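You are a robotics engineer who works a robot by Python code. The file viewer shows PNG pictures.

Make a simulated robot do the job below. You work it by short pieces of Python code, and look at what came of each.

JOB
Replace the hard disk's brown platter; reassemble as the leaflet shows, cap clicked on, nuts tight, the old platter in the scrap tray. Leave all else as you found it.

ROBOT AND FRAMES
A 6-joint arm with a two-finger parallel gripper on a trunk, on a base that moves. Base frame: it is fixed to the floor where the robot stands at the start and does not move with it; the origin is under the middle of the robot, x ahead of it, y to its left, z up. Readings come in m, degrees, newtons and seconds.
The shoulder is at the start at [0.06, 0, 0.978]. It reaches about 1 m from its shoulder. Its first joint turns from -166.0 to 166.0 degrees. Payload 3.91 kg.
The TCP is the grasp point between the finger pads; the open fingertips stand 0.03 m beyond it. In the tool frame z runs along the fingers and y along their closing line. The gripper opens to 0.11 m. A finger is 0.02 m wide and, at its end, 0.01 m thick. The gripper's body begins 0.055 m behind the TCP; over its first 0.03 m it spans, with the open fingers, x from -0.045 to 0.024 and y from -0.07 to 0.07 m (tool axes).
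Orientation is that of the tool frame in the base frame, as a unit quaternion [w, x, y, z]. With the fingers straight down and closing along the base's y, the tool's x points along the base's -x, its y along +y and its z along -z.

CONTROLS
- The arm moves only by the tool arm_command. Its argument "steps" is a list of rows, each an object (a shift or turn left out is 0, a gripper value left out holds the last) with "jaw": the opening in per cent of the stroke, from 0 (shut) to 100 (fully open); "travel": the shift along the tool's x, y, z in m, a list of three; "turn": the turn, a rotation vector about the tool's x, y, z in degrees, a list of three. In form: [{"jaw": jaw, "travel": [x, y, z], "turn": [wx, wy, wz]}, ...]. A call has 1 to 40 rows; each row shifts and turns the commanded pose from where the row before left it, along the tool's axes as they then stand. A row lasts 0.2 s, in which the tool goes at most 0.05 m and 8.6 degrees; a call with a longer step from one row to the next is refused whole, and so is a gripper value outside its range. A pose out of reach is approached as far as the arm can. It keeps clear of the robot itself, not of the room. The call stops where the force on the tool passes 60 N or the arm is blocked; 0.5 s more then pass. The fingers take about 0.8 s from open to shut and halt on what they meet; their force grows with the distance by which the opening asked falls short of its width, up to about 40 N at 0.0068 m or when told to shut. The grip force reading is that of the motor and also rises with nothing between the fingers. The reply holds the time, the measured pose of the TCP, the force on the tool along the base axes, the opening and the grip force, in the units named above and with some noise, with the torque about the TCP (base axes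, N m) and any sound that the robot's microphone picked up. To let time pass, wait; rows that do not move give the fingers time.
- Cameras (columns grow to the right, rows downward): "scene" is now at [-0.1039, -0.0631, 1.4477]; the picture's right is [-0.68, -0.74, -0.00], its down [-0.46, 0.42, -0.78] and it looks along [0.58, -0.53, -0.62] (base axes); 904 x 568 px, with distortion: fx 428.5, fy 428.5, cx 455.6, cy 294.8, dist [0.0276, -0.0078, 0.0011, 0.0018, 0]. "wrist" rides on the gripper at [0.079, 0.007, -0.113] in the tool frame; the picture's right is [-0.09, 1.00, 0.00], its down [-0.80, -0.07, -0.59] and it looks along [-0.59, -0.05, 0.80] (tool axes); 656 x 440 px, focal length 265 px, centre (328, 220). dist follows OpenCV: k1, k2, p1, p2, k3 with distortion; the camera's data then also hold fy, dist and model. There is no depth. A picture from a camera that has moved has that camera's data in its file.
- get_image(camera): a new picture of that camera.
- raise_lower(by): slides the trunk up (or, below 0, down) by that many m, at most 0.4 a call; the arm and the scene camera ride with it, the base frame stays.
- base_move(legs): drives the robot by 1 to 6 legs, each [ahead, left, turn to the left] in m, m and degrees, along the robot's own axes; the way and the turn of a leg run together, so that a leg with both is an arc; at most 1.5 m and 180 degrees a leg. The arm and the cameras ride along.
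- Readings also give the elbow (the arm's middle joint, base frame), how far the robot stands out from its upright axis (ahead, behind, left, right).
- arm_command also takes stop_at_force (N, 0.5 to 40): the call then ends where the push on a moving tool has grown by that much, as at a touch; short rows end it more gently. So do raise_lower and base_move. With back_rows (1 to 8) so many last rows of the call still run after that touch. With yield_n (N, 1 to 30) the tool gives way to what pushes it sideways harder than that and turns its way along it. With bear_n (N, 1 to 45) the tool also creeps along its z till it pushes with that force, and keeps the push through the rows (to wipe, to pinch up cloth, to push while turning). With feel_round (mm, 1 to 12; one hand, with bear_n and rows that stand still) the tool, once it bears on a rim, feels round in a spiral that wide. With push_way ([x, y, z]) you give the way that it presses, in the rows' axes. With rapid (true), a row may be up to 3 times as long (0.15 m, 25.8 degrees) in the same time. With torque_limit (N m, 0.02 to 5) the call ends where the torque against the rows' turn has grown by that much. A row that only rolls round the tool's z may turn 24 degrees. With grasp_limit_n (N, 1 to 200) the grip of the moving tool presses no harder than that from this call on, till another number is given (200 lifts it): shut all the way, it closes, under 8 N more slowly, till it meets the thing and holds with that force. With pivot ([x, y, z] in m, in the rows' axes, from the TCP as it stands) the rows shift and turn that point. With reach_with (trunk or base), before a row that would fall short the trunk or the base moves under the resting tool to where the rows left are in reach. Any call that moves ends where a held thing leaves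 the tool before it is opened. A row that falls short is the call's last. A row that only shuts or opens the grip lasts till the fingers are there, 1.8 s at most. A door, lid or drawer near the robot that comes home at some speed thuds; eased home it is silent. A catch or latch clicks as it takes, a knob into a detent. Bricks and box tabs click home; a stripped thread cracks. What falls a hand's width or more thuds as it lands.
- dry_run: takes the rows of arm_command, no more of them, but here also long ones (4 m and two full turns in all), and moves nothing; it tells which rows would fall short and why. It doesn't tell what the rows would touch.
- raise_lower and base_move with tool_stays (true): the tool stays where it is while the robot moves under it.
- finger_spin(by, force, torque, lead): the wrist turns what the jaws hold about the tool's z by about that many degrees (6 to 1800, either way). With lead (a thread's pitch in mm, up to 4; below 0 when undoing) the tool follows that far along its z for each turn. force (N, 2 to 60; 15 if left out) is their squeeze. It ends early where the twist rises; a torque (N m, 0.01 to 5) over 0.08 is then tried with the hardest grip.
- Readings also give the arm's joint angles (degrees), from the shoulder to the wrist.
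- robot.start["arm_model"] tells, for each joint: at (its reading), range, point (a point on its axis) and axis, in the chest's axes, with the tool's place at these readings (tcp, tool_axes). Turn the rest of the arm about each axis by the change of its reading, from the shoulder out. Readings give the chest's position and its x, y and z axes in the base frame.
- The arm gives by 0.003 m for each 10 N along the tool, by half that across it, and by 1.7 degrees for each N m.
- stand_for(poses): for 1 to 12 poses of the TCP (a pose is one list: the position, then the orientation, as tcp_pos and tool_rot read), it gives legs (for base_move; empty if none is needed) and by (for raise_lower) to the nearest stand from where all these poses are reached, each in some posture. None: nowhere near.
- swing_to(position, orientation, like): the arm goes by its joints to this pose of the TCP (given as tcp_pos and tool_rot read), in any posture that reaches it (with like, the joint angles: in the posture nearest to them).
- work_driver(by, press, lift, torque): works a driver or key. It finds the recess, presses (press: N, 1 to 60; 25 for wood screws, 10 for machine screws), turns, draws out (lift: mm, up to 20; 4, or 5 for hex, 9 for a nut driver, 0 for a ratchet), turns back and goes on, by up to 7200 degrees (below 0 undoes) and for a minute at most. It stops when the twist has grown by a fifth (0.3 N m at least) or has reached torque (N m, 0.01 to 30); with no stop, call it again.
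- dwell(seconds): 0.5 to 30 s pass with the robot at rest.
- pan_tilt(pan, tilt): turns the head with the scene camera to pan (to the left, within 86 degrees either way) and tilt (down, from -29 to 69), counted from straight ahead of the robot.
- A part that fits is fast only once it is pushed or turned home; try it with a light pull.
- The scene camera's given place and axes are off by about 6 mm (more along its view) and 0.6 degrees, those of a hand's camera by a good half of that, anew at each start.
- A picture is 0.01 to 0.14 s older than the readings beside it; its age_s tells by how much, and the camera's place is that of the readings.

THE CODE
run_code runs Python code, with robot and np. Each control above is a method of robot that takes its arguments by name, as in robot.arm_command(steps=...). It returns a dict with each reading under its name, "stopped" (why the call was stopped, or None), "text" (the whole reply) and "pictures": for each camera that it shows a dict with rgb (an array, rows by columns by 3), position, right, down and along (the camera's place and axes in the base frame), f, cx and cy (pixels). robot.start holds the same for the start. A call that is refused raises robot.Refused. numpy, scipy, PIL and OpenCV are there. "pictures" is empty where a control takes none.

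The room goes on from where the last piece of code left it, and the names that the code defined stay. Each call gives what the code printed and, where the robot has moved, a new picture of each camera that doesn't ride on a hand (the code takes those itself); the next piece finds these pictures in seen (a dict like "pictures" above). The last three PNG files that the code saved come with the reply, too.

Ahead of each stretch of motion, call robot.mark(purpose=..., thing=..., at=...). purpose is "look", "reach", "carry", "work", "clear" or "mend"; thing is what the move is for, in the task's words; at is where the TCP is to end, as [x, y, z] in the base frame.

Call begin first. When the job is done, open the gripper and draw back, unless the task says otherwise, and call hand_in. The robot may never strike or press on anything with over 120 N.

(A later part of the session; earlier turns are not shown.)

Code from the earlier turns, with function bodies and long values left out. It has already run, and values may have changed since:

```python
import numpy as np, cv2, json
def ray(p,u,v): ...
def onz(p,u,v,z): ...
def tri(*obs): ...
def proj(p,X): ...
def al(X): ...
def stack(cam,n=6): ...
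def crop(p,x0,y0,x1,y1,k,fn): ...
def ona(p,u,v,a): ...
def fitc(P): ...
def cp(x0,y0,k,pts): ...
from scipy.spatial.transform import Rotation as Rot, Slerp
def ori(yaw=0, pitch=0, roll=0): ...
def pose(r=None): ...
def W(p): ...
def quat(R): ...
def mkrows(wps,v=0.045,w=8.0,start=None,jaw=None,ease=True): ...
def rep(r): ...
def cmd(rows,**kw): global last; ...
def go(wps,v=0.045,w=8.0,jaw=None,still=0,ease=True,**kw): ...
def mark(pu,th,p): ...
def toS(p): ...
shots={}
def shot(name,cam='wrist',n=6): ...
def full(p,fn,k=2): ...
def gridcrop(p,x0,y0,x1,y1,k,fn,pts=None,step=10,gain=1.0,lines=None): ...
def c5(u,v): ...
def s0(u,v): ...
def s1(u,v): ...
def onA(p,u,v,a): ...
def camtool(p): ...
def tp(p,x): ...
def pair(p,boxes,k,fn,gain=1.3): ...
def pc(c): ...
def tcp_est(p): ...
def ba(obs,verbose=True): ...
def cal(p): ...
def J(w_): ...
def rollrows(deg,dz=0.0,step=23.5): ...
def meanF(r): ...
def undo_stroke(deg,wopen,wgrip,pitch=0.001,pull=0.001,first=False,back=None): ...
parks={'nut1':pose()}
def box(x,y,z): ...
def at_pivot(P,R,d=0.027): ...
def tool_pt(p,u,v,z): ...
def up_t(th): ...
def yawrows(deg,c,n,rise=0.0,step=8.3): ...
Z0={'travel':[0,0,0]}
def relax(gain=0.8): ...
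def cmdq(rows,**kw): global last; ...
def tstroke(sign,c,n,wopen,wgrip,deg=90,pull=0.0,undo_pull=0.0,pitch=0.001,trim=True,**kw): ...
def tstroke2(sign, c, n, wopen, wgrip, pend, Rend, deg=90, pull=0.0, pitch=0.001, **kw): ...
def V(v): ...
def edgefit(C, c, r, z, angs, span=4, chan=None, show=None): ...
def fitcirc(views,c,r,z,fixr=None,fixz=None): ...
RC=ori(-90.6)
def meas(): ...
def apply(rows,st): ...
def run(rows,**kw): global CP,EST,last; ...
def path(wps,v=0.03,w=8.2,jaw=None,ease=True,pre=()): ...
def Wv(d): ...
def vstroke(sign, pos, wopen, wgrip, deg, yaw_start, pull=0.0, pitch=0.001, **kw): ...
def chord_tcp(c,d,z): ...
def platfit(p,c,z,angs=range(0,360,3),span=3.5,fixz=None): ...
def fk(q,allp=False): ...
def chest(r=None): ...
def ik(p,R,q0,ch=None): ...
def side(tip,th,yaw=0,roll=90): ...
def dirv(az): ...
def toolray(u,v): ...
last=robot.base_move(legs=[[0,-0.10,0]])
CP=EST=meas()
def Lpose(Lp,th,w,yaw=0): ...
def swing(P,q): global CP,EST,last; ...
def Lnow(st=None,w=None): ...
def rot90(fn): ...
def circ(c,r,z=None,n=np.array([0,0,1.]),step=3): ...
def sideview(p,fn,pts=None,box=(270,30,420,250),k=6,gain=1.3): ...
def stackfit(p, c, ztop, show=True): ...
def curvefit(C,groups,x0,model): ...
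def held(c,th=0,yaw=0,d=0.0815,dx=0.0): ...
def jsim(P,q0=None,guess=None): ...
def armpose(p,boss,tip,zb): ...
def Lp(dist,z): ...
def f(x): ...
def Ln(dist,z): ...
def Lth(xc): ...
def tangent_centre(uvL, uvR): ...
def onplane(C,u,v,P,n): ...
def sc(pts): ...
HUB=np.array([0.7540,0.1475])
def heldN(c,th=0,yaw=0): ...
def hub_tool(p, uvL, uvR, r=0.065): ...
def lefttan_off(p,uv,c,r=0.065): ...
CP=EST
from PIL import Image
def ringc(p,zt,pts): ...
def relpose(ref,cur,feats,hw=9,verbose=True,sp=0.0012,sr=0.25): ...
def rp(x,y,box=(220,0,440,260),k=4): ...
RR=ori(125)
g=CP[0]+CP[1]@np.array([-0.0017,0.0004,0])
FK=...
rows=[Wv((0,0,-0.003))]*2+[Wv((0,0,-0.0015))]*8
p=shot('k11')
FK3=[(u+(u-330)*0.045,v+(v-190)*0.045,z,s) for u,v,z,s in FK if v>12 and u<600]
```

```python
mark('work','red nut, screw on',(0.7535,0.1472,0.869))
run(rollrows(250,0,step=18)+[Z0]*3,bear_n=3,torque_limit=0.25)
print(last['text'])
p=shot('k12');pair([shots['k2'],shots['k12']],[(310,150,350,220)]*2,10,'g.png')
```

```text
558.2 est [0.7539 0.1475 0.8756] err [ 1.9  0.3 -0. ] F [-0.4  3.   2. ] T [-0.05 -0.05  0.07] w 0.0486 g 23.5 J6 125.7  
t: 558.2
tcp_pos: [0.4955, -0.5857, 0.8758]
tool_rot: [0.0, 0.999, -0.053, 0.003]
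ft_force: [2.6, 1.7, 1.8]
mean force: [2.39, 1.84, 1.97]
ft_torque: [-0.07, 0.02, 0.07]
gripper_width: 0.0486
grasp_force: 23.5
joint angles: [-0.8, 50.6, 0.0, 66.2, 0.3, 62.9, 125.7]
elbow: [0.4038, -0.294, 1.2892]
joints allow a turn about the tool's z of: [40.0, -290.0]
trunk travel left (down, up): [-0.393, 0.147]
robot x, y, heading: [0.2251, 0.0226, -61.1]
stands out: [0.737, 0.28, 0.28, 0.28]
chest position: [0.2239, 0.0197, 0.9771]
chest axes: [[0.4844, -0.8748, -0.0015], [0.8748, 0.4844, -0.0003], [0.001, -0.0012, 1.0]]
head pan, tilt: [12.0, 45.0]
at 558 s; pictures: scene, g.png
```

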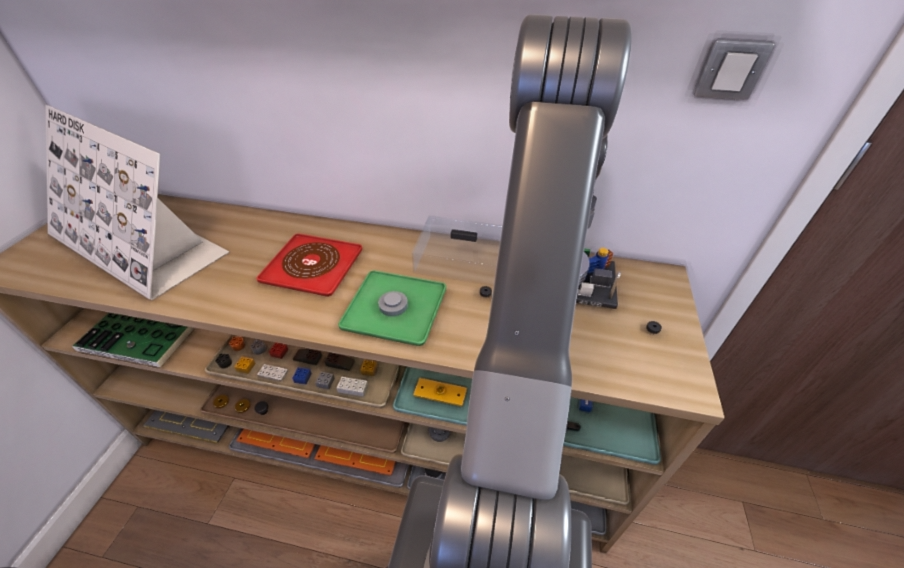

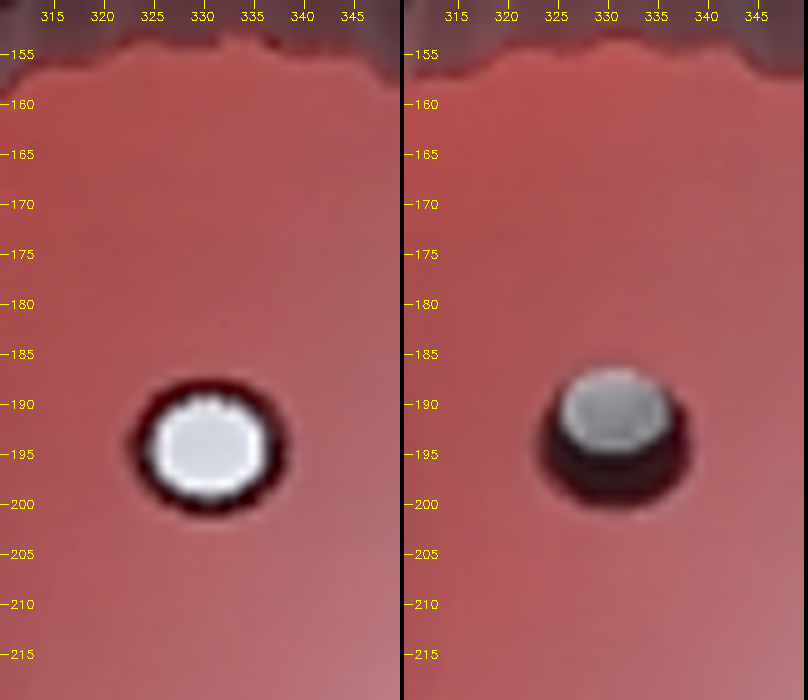

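```python
HP=np.array([0.7537,0.1476,0.8718])
ims=[shots['k12']]
for i in range(3):
    r=vstroke(-1,HP-[0,0,0.0004*i],0.0555,0.0468,250,125,pitch=0.00125,torque_limit=0.2)
    ims.append(shot('kk%d'%i))
    if r['stopped']: break
pair(ims+[shots['k2']],[(315,150,345,210)]*(len(ims)+1),9,'g.png')
```

```text
565.7 est [0.7538 0.1475 0.8713] err [ 0.2 -0.2 -0.9] F [-0.2  1.   4.4] T [0.   0.   0.03] w 0.049 g 15.0 J6 126.0  
572.9 est [0.7528 0.1475 0.8701] err [-0.6  0.2 -1.3] F [-1.8 -2.4  2.8] T [-0.08  0.15  0.01] w 0.0489 g 11.1 J6 126.2  
580.2 est [0.7539 0.147  0.8701] err [ 0.6 -0.6 -0.6] F [-2.7  0.3  1.8] T [-0.11 -0.04  0.01] w 0.0493 g 11.4 J6 125.9
at 580 s; pictures: scene, g.png
```

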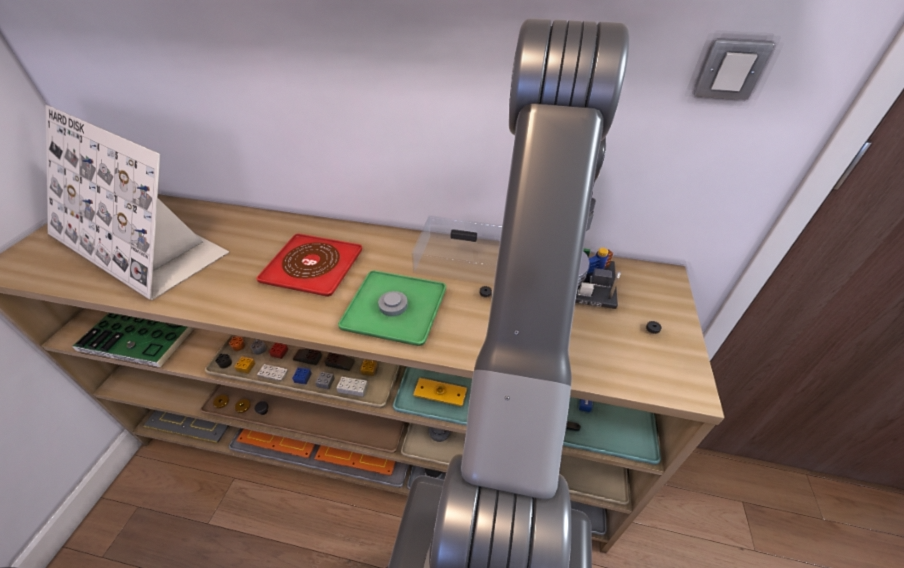

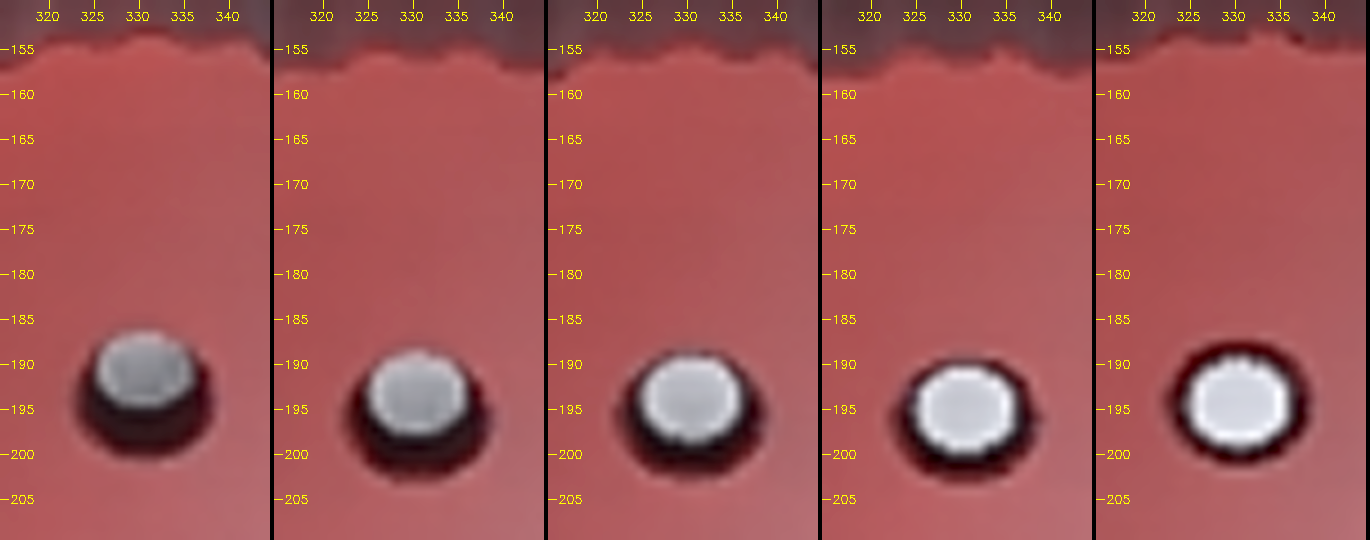

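```python
ims=[shots['kk2']]
for i in range(3):
    r=vstroke(-1,np.array([0.7533,0.1474,0.8708-0.0003*i]),0.0555,0.0468,250,125,pitch=0.001,torque_limit=0.2)
    ims.append(shot('kk%d'%(i+3)))
    if r['stopped'] or abs(r['ft_torque'][2])>0.15: break
pair(ims+[shots['k2']],[(315,150,345,210)]*(len(ims)+1),9,'g.png')
print(last['text'])
```

```text
587.7 est [0.7537 0.1477 0.8695] err [ 0.4  0.3 -0.6] F [0.7 0.9 0.3] T [-0.01 -0.08 -0.01] w 0.0489 g 14.7 J6 125.7  
594.6 est [0.7538 0.148  0.8696] err [ 0.4  0.4 -0.8] F [0.3 1.  2.1] T [0.06 0.01 0.03] w 0.0489 g 10.5 J6 125.7  
600.8 est [0.7544 0.1477 0.8687] err [ 1.4 -0.2 -0.5] F [-1.6  3.2 -0.8] T [-0.02 -0.03 -0.04] w 0.0489 g 17.0 J6 56.4 stopped in row 25: the torque grew by the amount asked; the commanded pose is now the measured one ['stopped in row 25: the torque grew by the amount asked; the commanded pose is now the measured one']
t: 600.8
tcp_pos: [0.4961, -0.5864, 0.8692]
tool_rot: [-0.001, 0.85, 0.526, -0.002]
ft_force: [2.0, 3.0, -0.8]
ft_torque: [-0.04, 0.0, -0.04]
gripper_width: 0.0489
grasp_force: 17.0
joint angles: [-1.0, 51.2, 0.0, 66.5, -0.2, 62.3, 56.4]
elbow: [0.4025, -0.2928, 1.2879]
joints allow a turn about the tool's z of: [110.0, -220.0]
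trunk travel left (down, up): [-0.393, 0.147]
robot x, y, heading: [0.2252, 0.0227, -61.1]
stands out: [0.722, 0.28, 0.28, 0.28]
chest position: [0.2239, 0.0196, 0.9771]
chest axes: [[0.4846, -0.8748, -0.0016], [0.8748, 0.4846, -0.0002], [0.001, -0.0013, 1.0]]
head pan, tilt: [12.0, 45.0]
stopped in row 25: the torque grew by the amount asked; the commanded pose is now the measured one
at 601 s; pictures: scene, g.png
```

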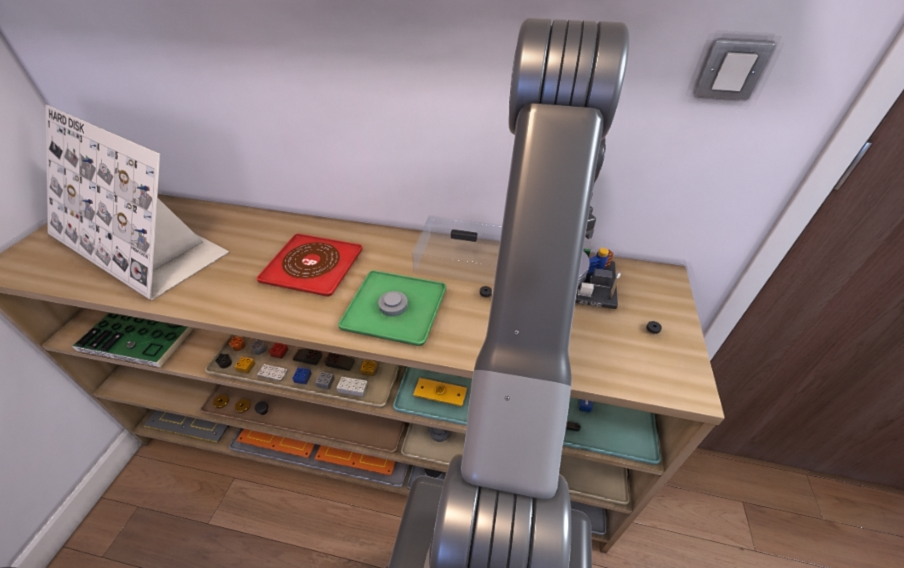

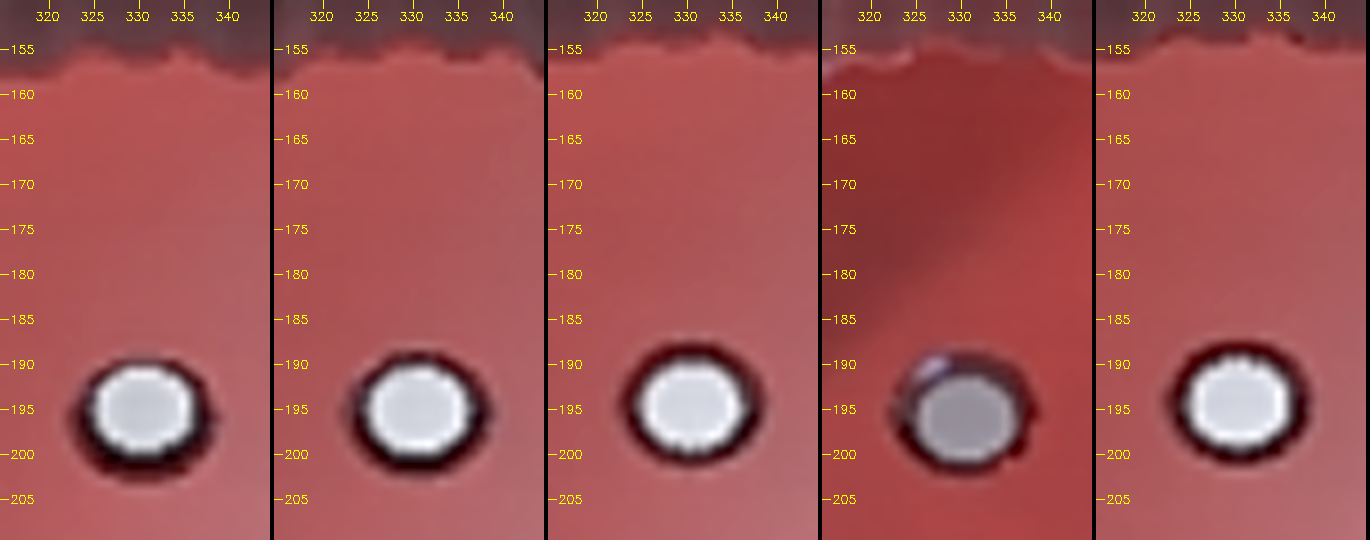

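```python
j0=last['joint angles'][-1]
run([{'jaw':J(0.0435)}]+rollrows(24,0,step=1.5)+[Z0]*2,torque_limit=0.45)
print(last['joint angles'][-1]-j0,last['text'][-300:])
p=shot('k13');pair([shots['kk5'],p],[(285,145,380,235)]*2,7,'g.png')
```

```text
604.4 est [0.7535 0.1475 0.8689] err [-1.2  0.3 -0.1] F [ 0.9  0.5 -0.5] T [ 0.    0.02 -0.19] w 0.0489 g 30.2 J6 74.1 stopped in row 15: the torque grew by the amount asked; the commanded pose is now the measured one ['stopped in row 15: the torque grew by the amount asked; the commanded pose is now the measured one']
17.699999999999996 ]
stands out: [0.722, 0.28, 0.28, 0.28]
chest position: [0.2238, 0.0193, 0.9771]
chest axes: [[0.4844, -0.8749, -0.0018], [0.8749, 0.4844, -0.0001], [0.0009, -0.0016, 1.0]]
head pan, tilt: [12.0, 45.0]
stopped in row 15: the torque grew by the amount asked; the commanded pose is now the measured one
at 604 s; pictures: scene, g.png
```

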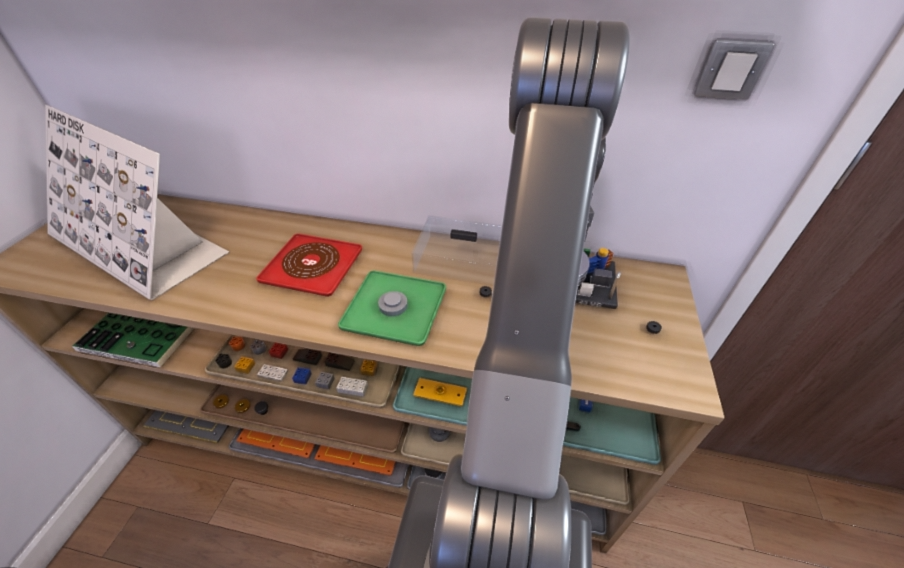

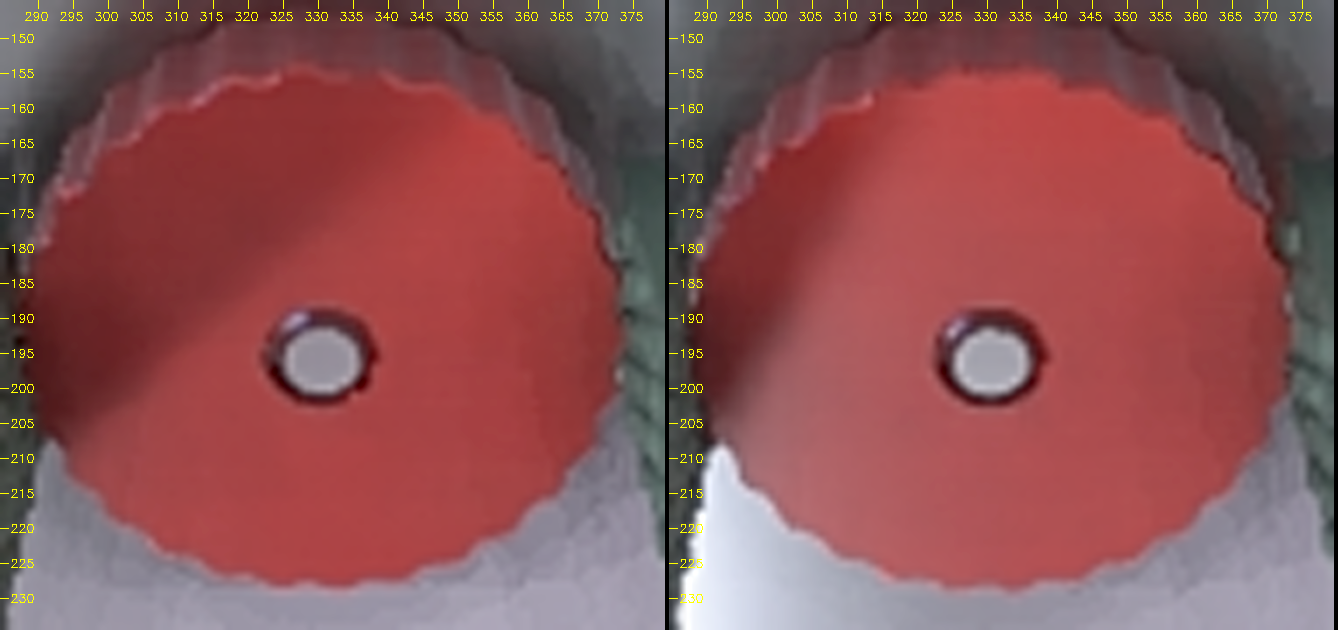

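```python
j0=last['joint angles'][-1]
run(rollrows(2.0,0,step=0.7)+[Z0]*3)
print(last['joint angles'][-1]-j0,last['ft_torque'])
```

```text
605.7 est [0.754  0.1485 0.8683] err [ 0.1  0.8 -0.7] F [2.8 1.3 0.3] T [ 0.03 -0.01  0.59] w 0.0489 g 31.0 J6 74.8  
0.7000000000000028 [0.0, -0.03, 0.59]
at 606 s; pictures: scene
```

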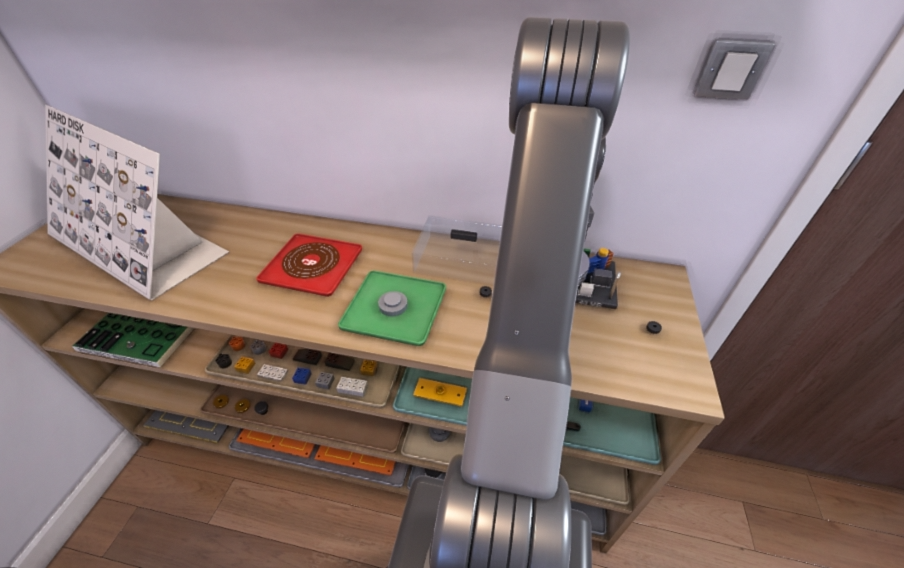

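```python
print(parks['cover'][0],Rot.from_matrix(parks['cover'][1]@RC.T).as_rotvec(degrees=True))
for n in ('c1','c2','c3','c4','c5'):
    e_=cal(shots[n])['est'];print(n,e_[0],round(np.degrees(np.arctan2(-e_[1][1,0],-e_[1][0,0])),2),shots[n]['w'])
mark('clear','red nut',(0.754,0.148,0.895))
run([{'jaw':J(0.058)},Z0,Wv((0,0,0.008)),Wv((0,0,0.014))])
p=shot('k14');full(p,'w.png')
gc=np.array([0.7727,0.359,0.8757])
mark('reach','cover',gc)
rows=path([(np.array([0.755,0.165,0.917]),ori(-78)),(np.array([0.77,0.34,0.92]),RC),(gc+[0,0,0.027],RC)],v=0.035);rows[2]['jaw']=J(0.03)
run(rows)
p=shot('c6');pair([shots['c5'],shots['c6']],[(280,110,380,250)]*2,6,'g.png')
```

```text
[0.7727 0.359  0.8757] [0.2508 0.052  0.2116]
c1 [0.7541 0.1174 0.9193] -89.91 0.0402
c2 [0.7551 0.1154 0.8923] -90.35 0.0154
c3 [0.7566 0.1152 0.9062] -90.42 0.0154
c4 [0.7525 0.1161 0.9837] -90.85 0.0154
c5 [0.7733 0.3586 0.8759] -90.33 0.0154
607.4 est [0.7528 0.1468 0.8902] err [-0.7 -1.  -0.4] F [-0.4  0.3  0.7] T [ 0.   -0.01  0.  ] w 0.0576 g 0.1 J6 75.8  
610.1 est [0.7736 0.3592 0.9026] err [ 0.9  0.2 -0.1] F [ 0.2  0.5 -0.2] T [0.02 0.02 0.01] w 0.0297 g 0.1 J6 110.4
at 610 s; pictures: scene, w.png, g.png
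```

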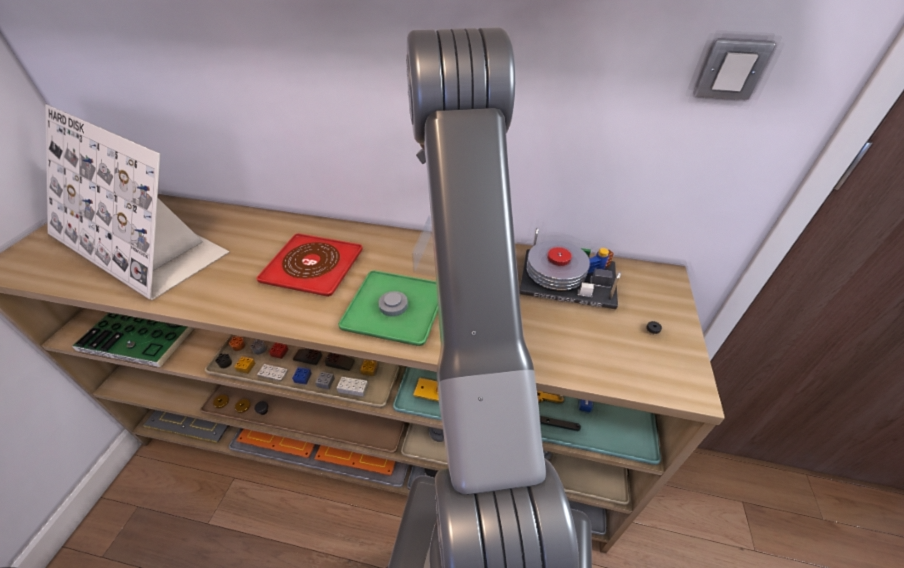

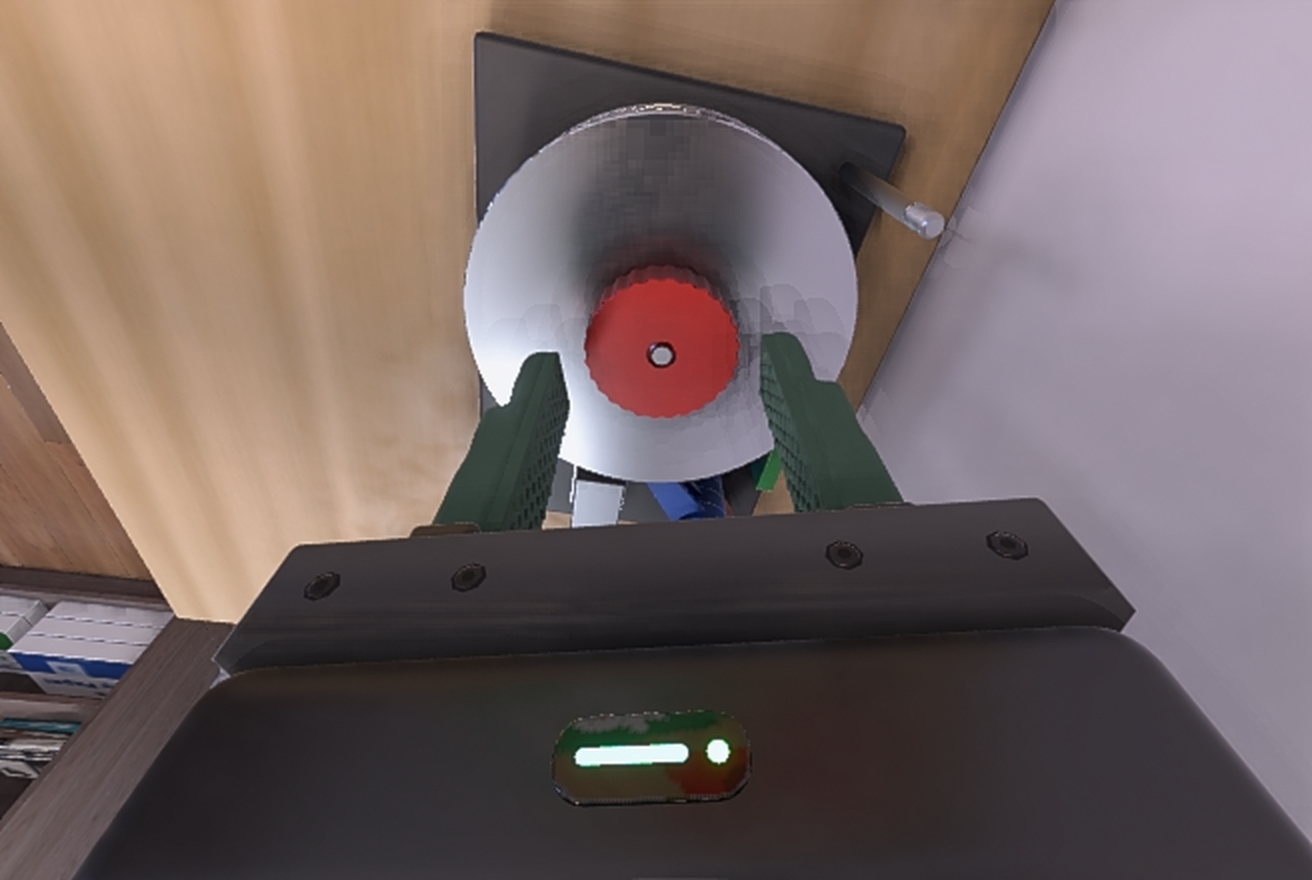

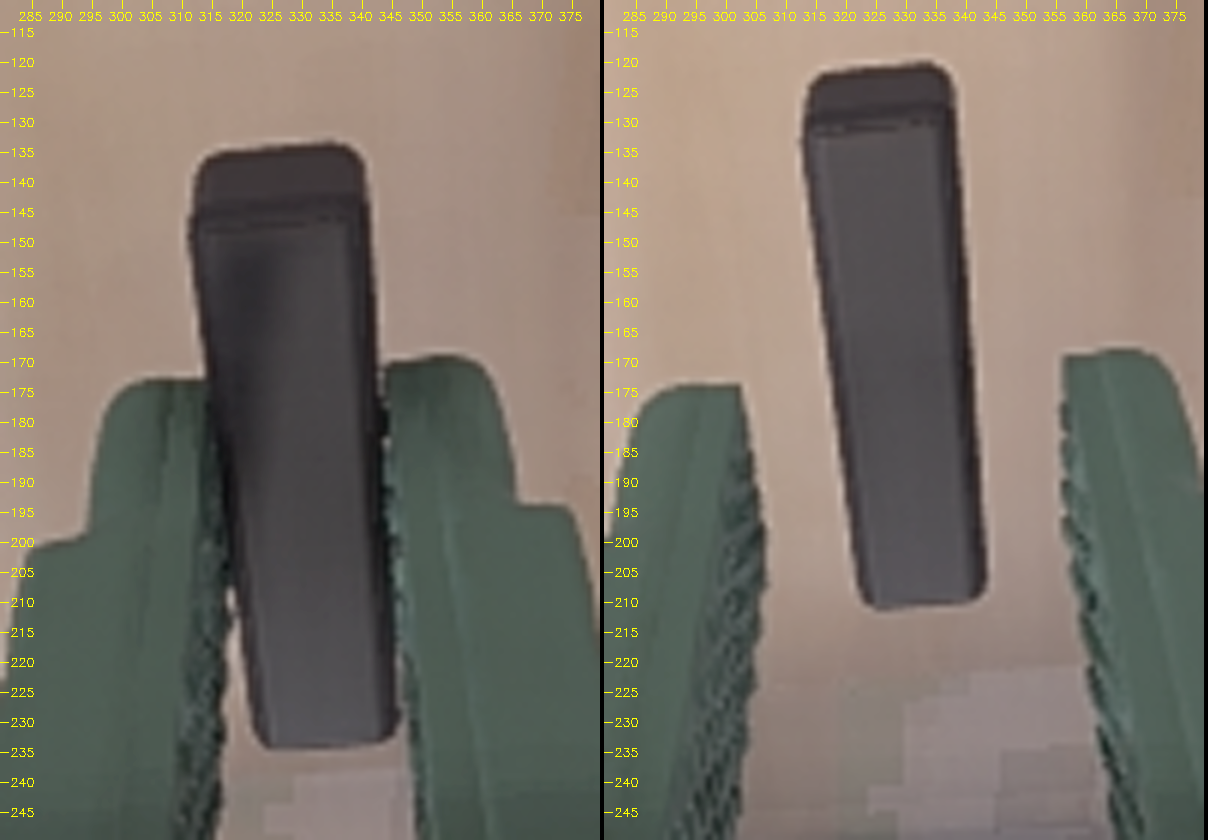

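```python
for n,a_,b_ in (('c5',(326.3,145.5),(334,234)),('c6',(325.4,130),(333,210.7))):
    C=cal(shots[n]);A_=onz(C,*a_,0.858);B_=onz(C,*b_,0.858);print(n,(A_+B_)/2,np.linalg.norm(A_-B_),np.degrees(np.arctan2(*(A_-B_)[[1,0]])),C['est'][0],C['est'][1].T@((A_+B_)/2-C['est'][0]))
print(CP[0])
Image.fromarray(np.vstack([np.hstack([shots['c2']['rgb'][:290],shots['c3']['rgb'][:290]]),np.hstack([shots['c4']['rgb'][:290],shots['c5']['rgb'][:290]])]).astype(np.uint8)).resize((1968,870),Image.LANCZOS).save('g.png')
full(shots['c2'],'w.png')
```

```text
c5 [0.7735 0.3597 0.858 ] 0.05729307277788494 89.1961372290518 [0.7733 0.3586 0.8759] [0.001  0.0002 0.0179]
c6 [0.7731 0.3594 0.858 ] 0.05730354849714415 89.50662843590639 [0.7736 0.3592 0.9026] [ 0.0003 -0.0003  0.0446]
[0.773  0.3591 0.9027]
at 610 s; pictures: g.png, w.png
```

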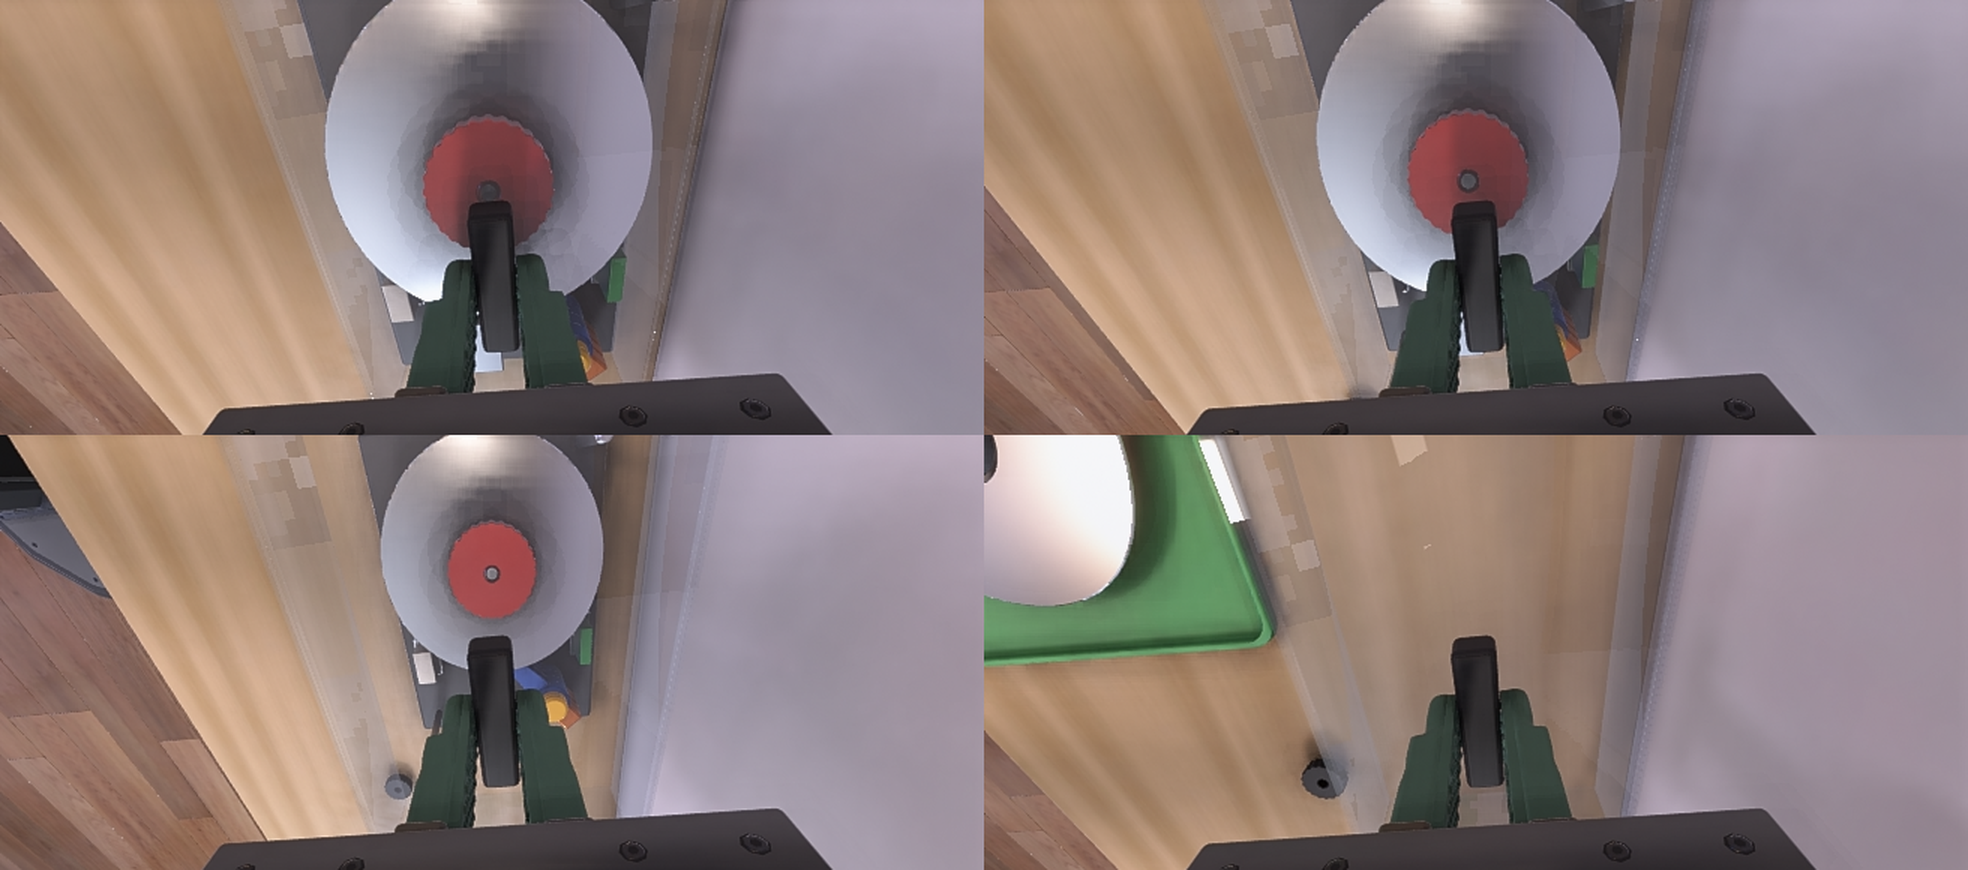

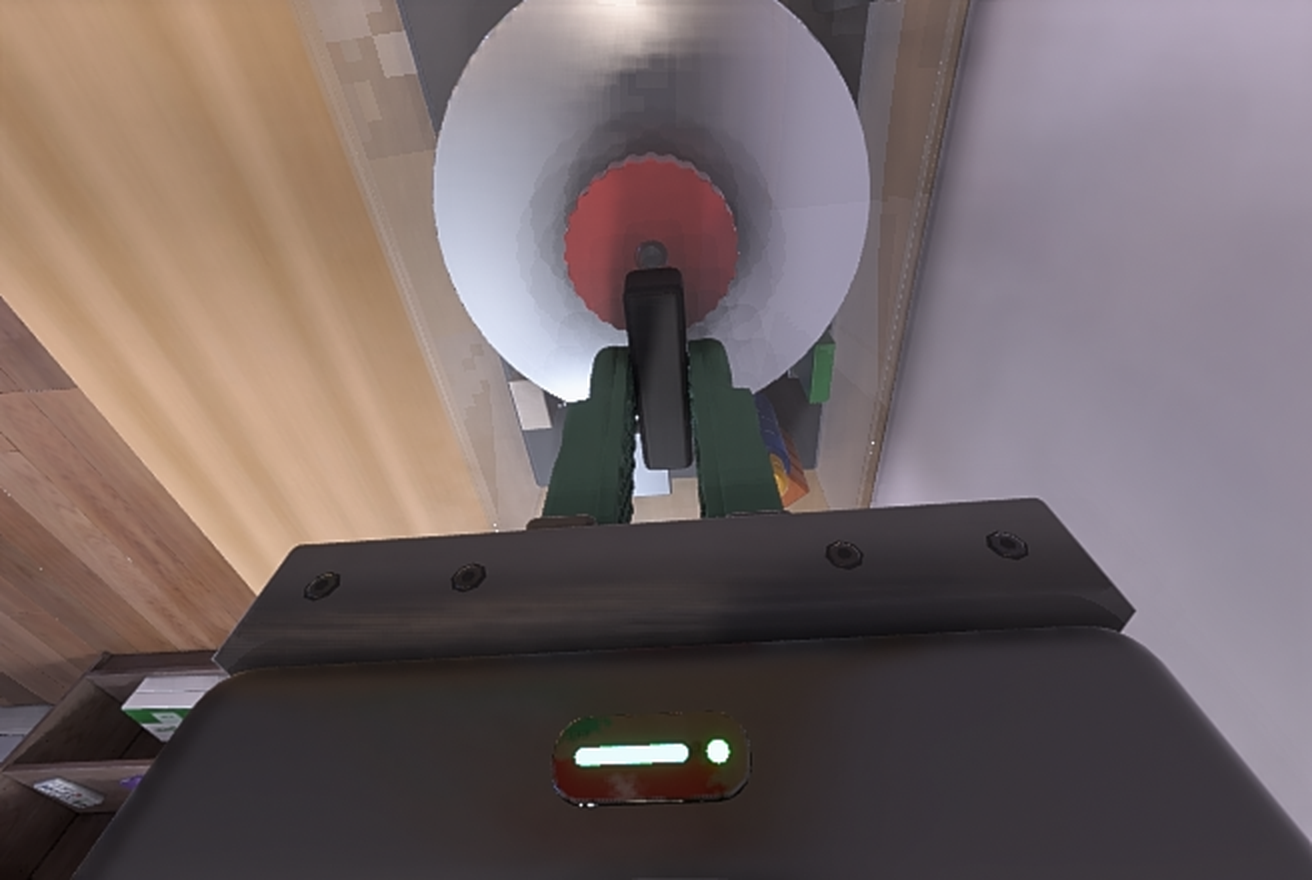

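```python
g=CP[0]+np.array([-0.0004,-0.0004,0]);g[2]=0.8759
RC2=ori(-90.4)
run(path([(g,RC2)],v=0.015)+[{'jaw':J(0.007)},Z0])
p=shot('c7')
sc=np.array([0.7548,0.1154,0.8923])
if 0.014<last['gripper_width']<0.017:
    mark('carry','cover onto the disk',sc)
    run(path([(g+[0,0,0.015],RC2),(g+[-0.003,-0.008,0.075],RC2),(np.array([0.766,0.33,0.982]),RC2),(np.array([0.756,0.135,0.984]),RC2),(np.array([0.7548,0.1155,0.977]),RC2),(np.array([0.7548,0.1154,0.944]),RC2)],v=0.028))
    p=shot('c8');pair([shots['c2'],shots['c7'],shots['c8']],[(300,100,360,250)]*3,6,'g.png');full(p,'w.png')
```

```text
611.8 est [0.772  0.358  0.8745] err [-0.6 -0.7 -1.4] F [-0.   0.2 -0.2] T [-0.07 -0.16 -0.01] w 0.0155 g 32.1 J6 110.4  
615.9 est [0.7524 0.1169 0.9439] err [-2.3  1.5  0.5] F [-0.2  0.1 -2.1] T [-0.01  0.   -0.02] w 0.0155 g 32.3 J6 88.5
at 616 s; pictures: scene, g.png, w.png
```

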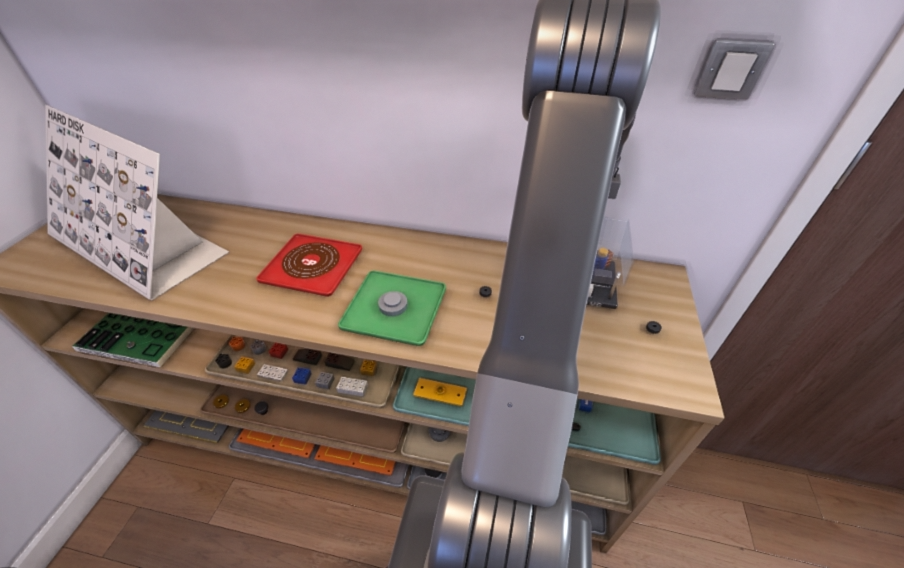

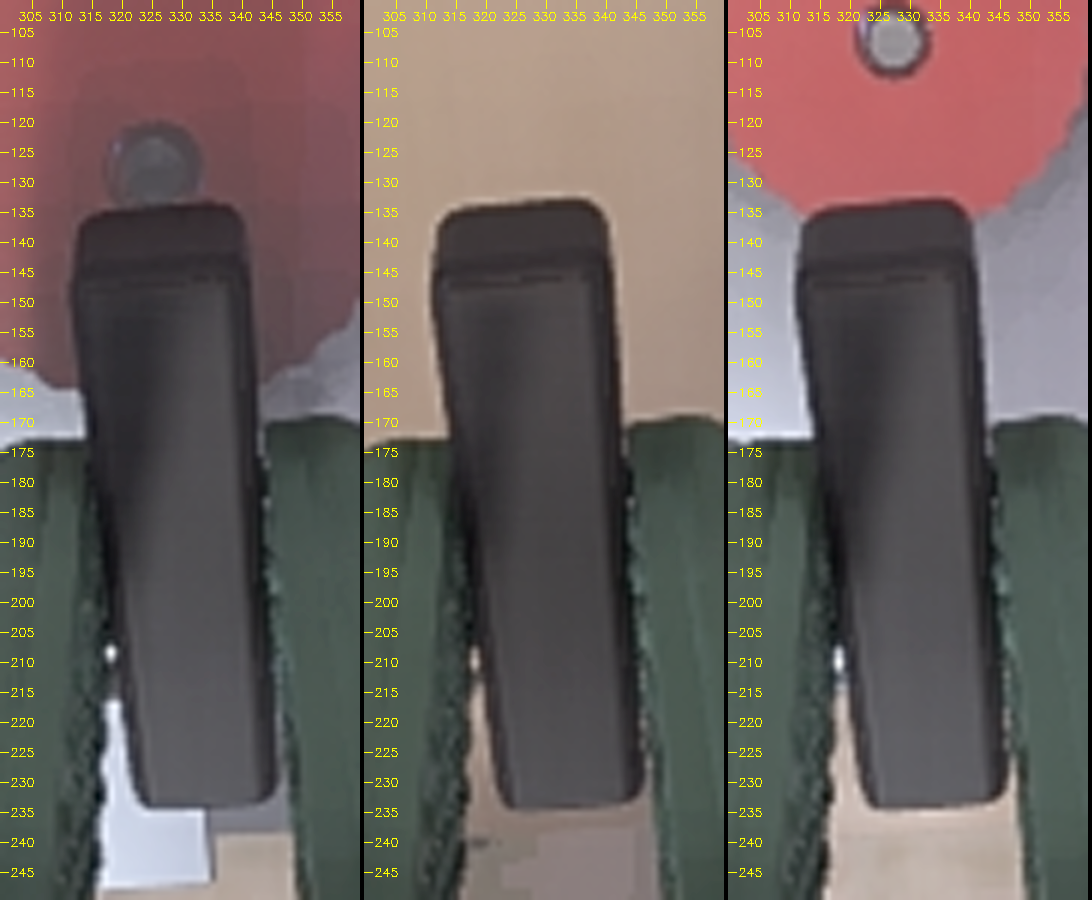

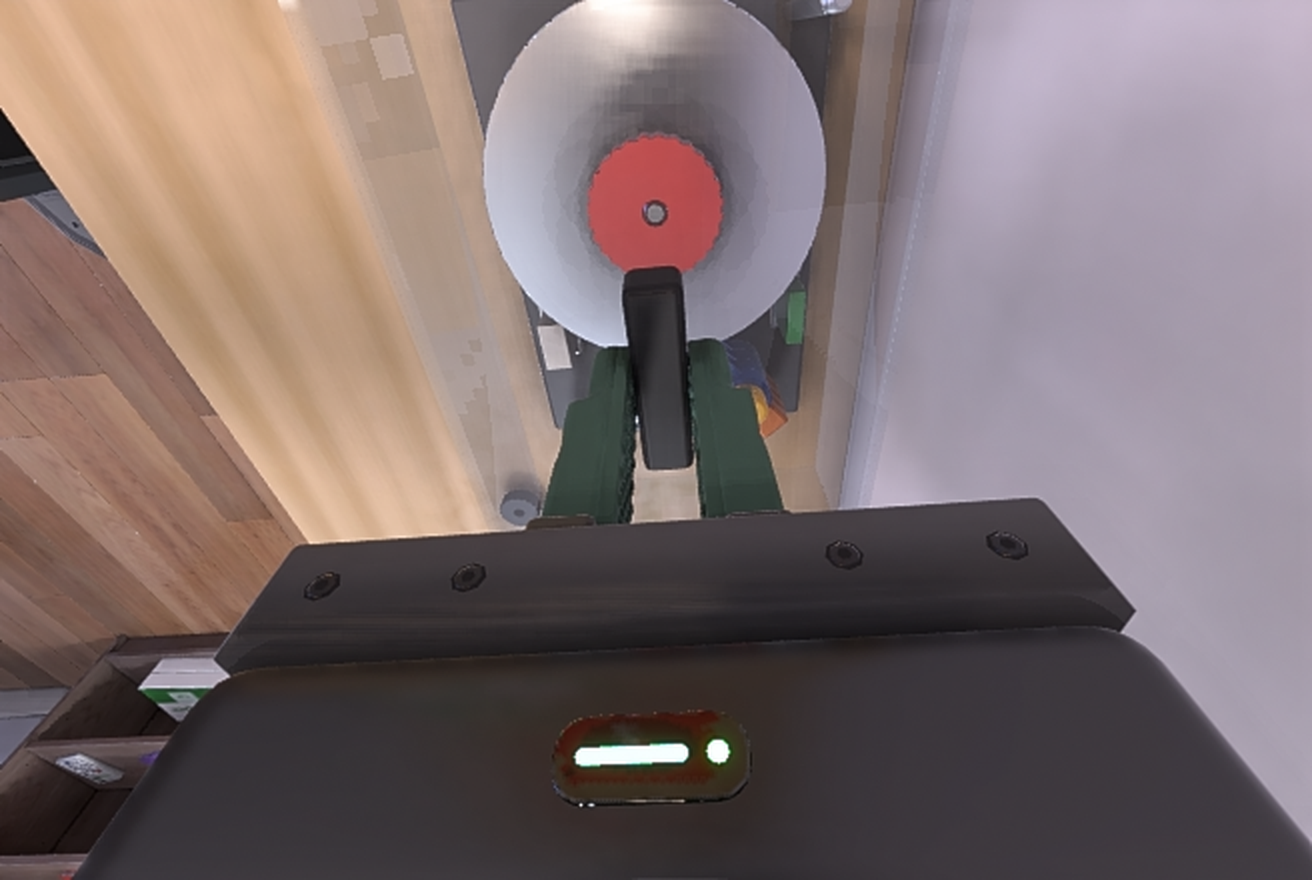

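```python
print('hub c2',onz(cal(shots['c2']),325.3,127.2,0.849),'c8',onz(cal(shots['c8']),327.4,106.4,0.849))
a2,_=platfit(shots['c2'],HUB,0.836,angs=list(range(-50,51,3))+list(range(130,231,3)),fixz=0.836)
a8,_=platfit(shots['c8'],HUB,0.836,angs=list(range(-50,51,3))+list(range(130,231,3)),fixz=0.836)
FC=[(411,172,0.826,0.006),(410,200,0.826,0.006),(257,192,0.826,0.004),(263,214,0.826,0.004),(407,232,0.793,0.004),(401,245,0.833,0.004),(300,88,0.848,0.002),(352,88,0.848,0.002),(285,122,0.848,0.002),(367,122,0.848,0.002),(219,62,0.836,0.002),(428,58,0.836,0.002)]
t2,R2=relpose(shots['c2'],shots['c8'],FC,hw=8)
t2,R2=relpose(shots['c2'],shots['c3'],FC,hw=8)
print(Rot.from_matrix(cal(shots['c2'])['est'][1]@EST[1].T).as_rotvec(degrees=True),CP[0])
```

```text
hub c2 [0.755  0.1465 0.849 ] c8 [0.7533 0.1468 0.849 ]
platter [0.7549 0.1464 0.836 ] tool [ 0.0306 -0.0003  0.0565] n 68 res 0.26
platter [0.7528 0.1471 0.836 ] tool [0.0302 0.0004 0.1079] n 68 res 0.16
n 8 res [0.1 0.4 1.4 1.7 4.3 1.2 1.8 1.4] dz [-2.8  0.8  1.7 -1.  -3.  -0.9  0.7  2.1]
true [0.7536 0.1164 0.9437] corr mm [ 1.2  -0.53 -0.24] sd [0.51 0.51 0.74] rot [-0.1  -0.09  0.  ]
to ref mm [  1.42  -0.95 -51.37] rot to ref [0.42 0.06 0.11]
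n 11 res [2.3 0.6 0.4 0.5 0.3 0.1 0.2 0.2 0.4 1.  0.2] dz [ 0.8  2.6 -0.5 -3.1  3.5 -0.1 -0.3  0.1  0.7 -0.4 -0.1]
true [0.7569 0.1152 0.9072] corr mm [ 0.29 -0.06  0.98] sd [0.23 0.19 0.31] rot [-0.01 -0.03 -0.11]
to ref mm [ -1.8    0.24 -14.9 ] rot to ref [ 0.05 -0.03  0.18]
[ 0.3262 -0.0355  0.1097] [0.754  0.1159 0.9442]
at 616 s; pictures: none, as the robot has not moved
```

```python
r0=Wv((0.0008,-0.0014,-0.004));r0['turn']=[float(x) for x in CP[1].T@np.array([0.35,0,0.1])]
rows=[r0]+[Wv((0,0,-0.005))]*7+[Wv((0,0,-0.002))]*8
run(rows,stop_at_force=4,yield_n=2)
p=shot('c9');full(p,'w.png')
t2,R2=relpose(shots['c2'],shots['c9'],FC,hw=8)
```

```text
619.8 est [0.7533 0.1164 0.8911] err [-1.4  1.6  2.7] F [-0.5 -0.2 -2.6] T [ 0.01 -0.03 -0.02] w 0.0155 g 32.4 J6 88.2 stopped in row 16: the force on the tool changed by as much as was asked; the commanded pose now lies on the row's line, as far along as the tool got ["stopped in row 16: the force on the tool changed by as much as was asked; the commanded pose now lies on the row's line, as far along as the tool got"]
n 12 res [0.6 0.4 0.2 0.3 0.2 0.3 2.1 1.7 5.5 2.7 1.4 1.3] dz [-1.  -0.4  0.  -0.1  0.2  0.3 -0.   0.1  0.1  0.1 -0.1 -0.1]
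true [0.7548 0.1151 0.8916] corr mm [ 1.49 -1.34  0.46] sd [0.19 0.28 0.32] rot [-0.09 -0.2   0.09]
to ref mm [0.22 0.35 0.73] rot to ref [0.29 0.22 0.19]
at 620 s; pictures: scene, w.png
```

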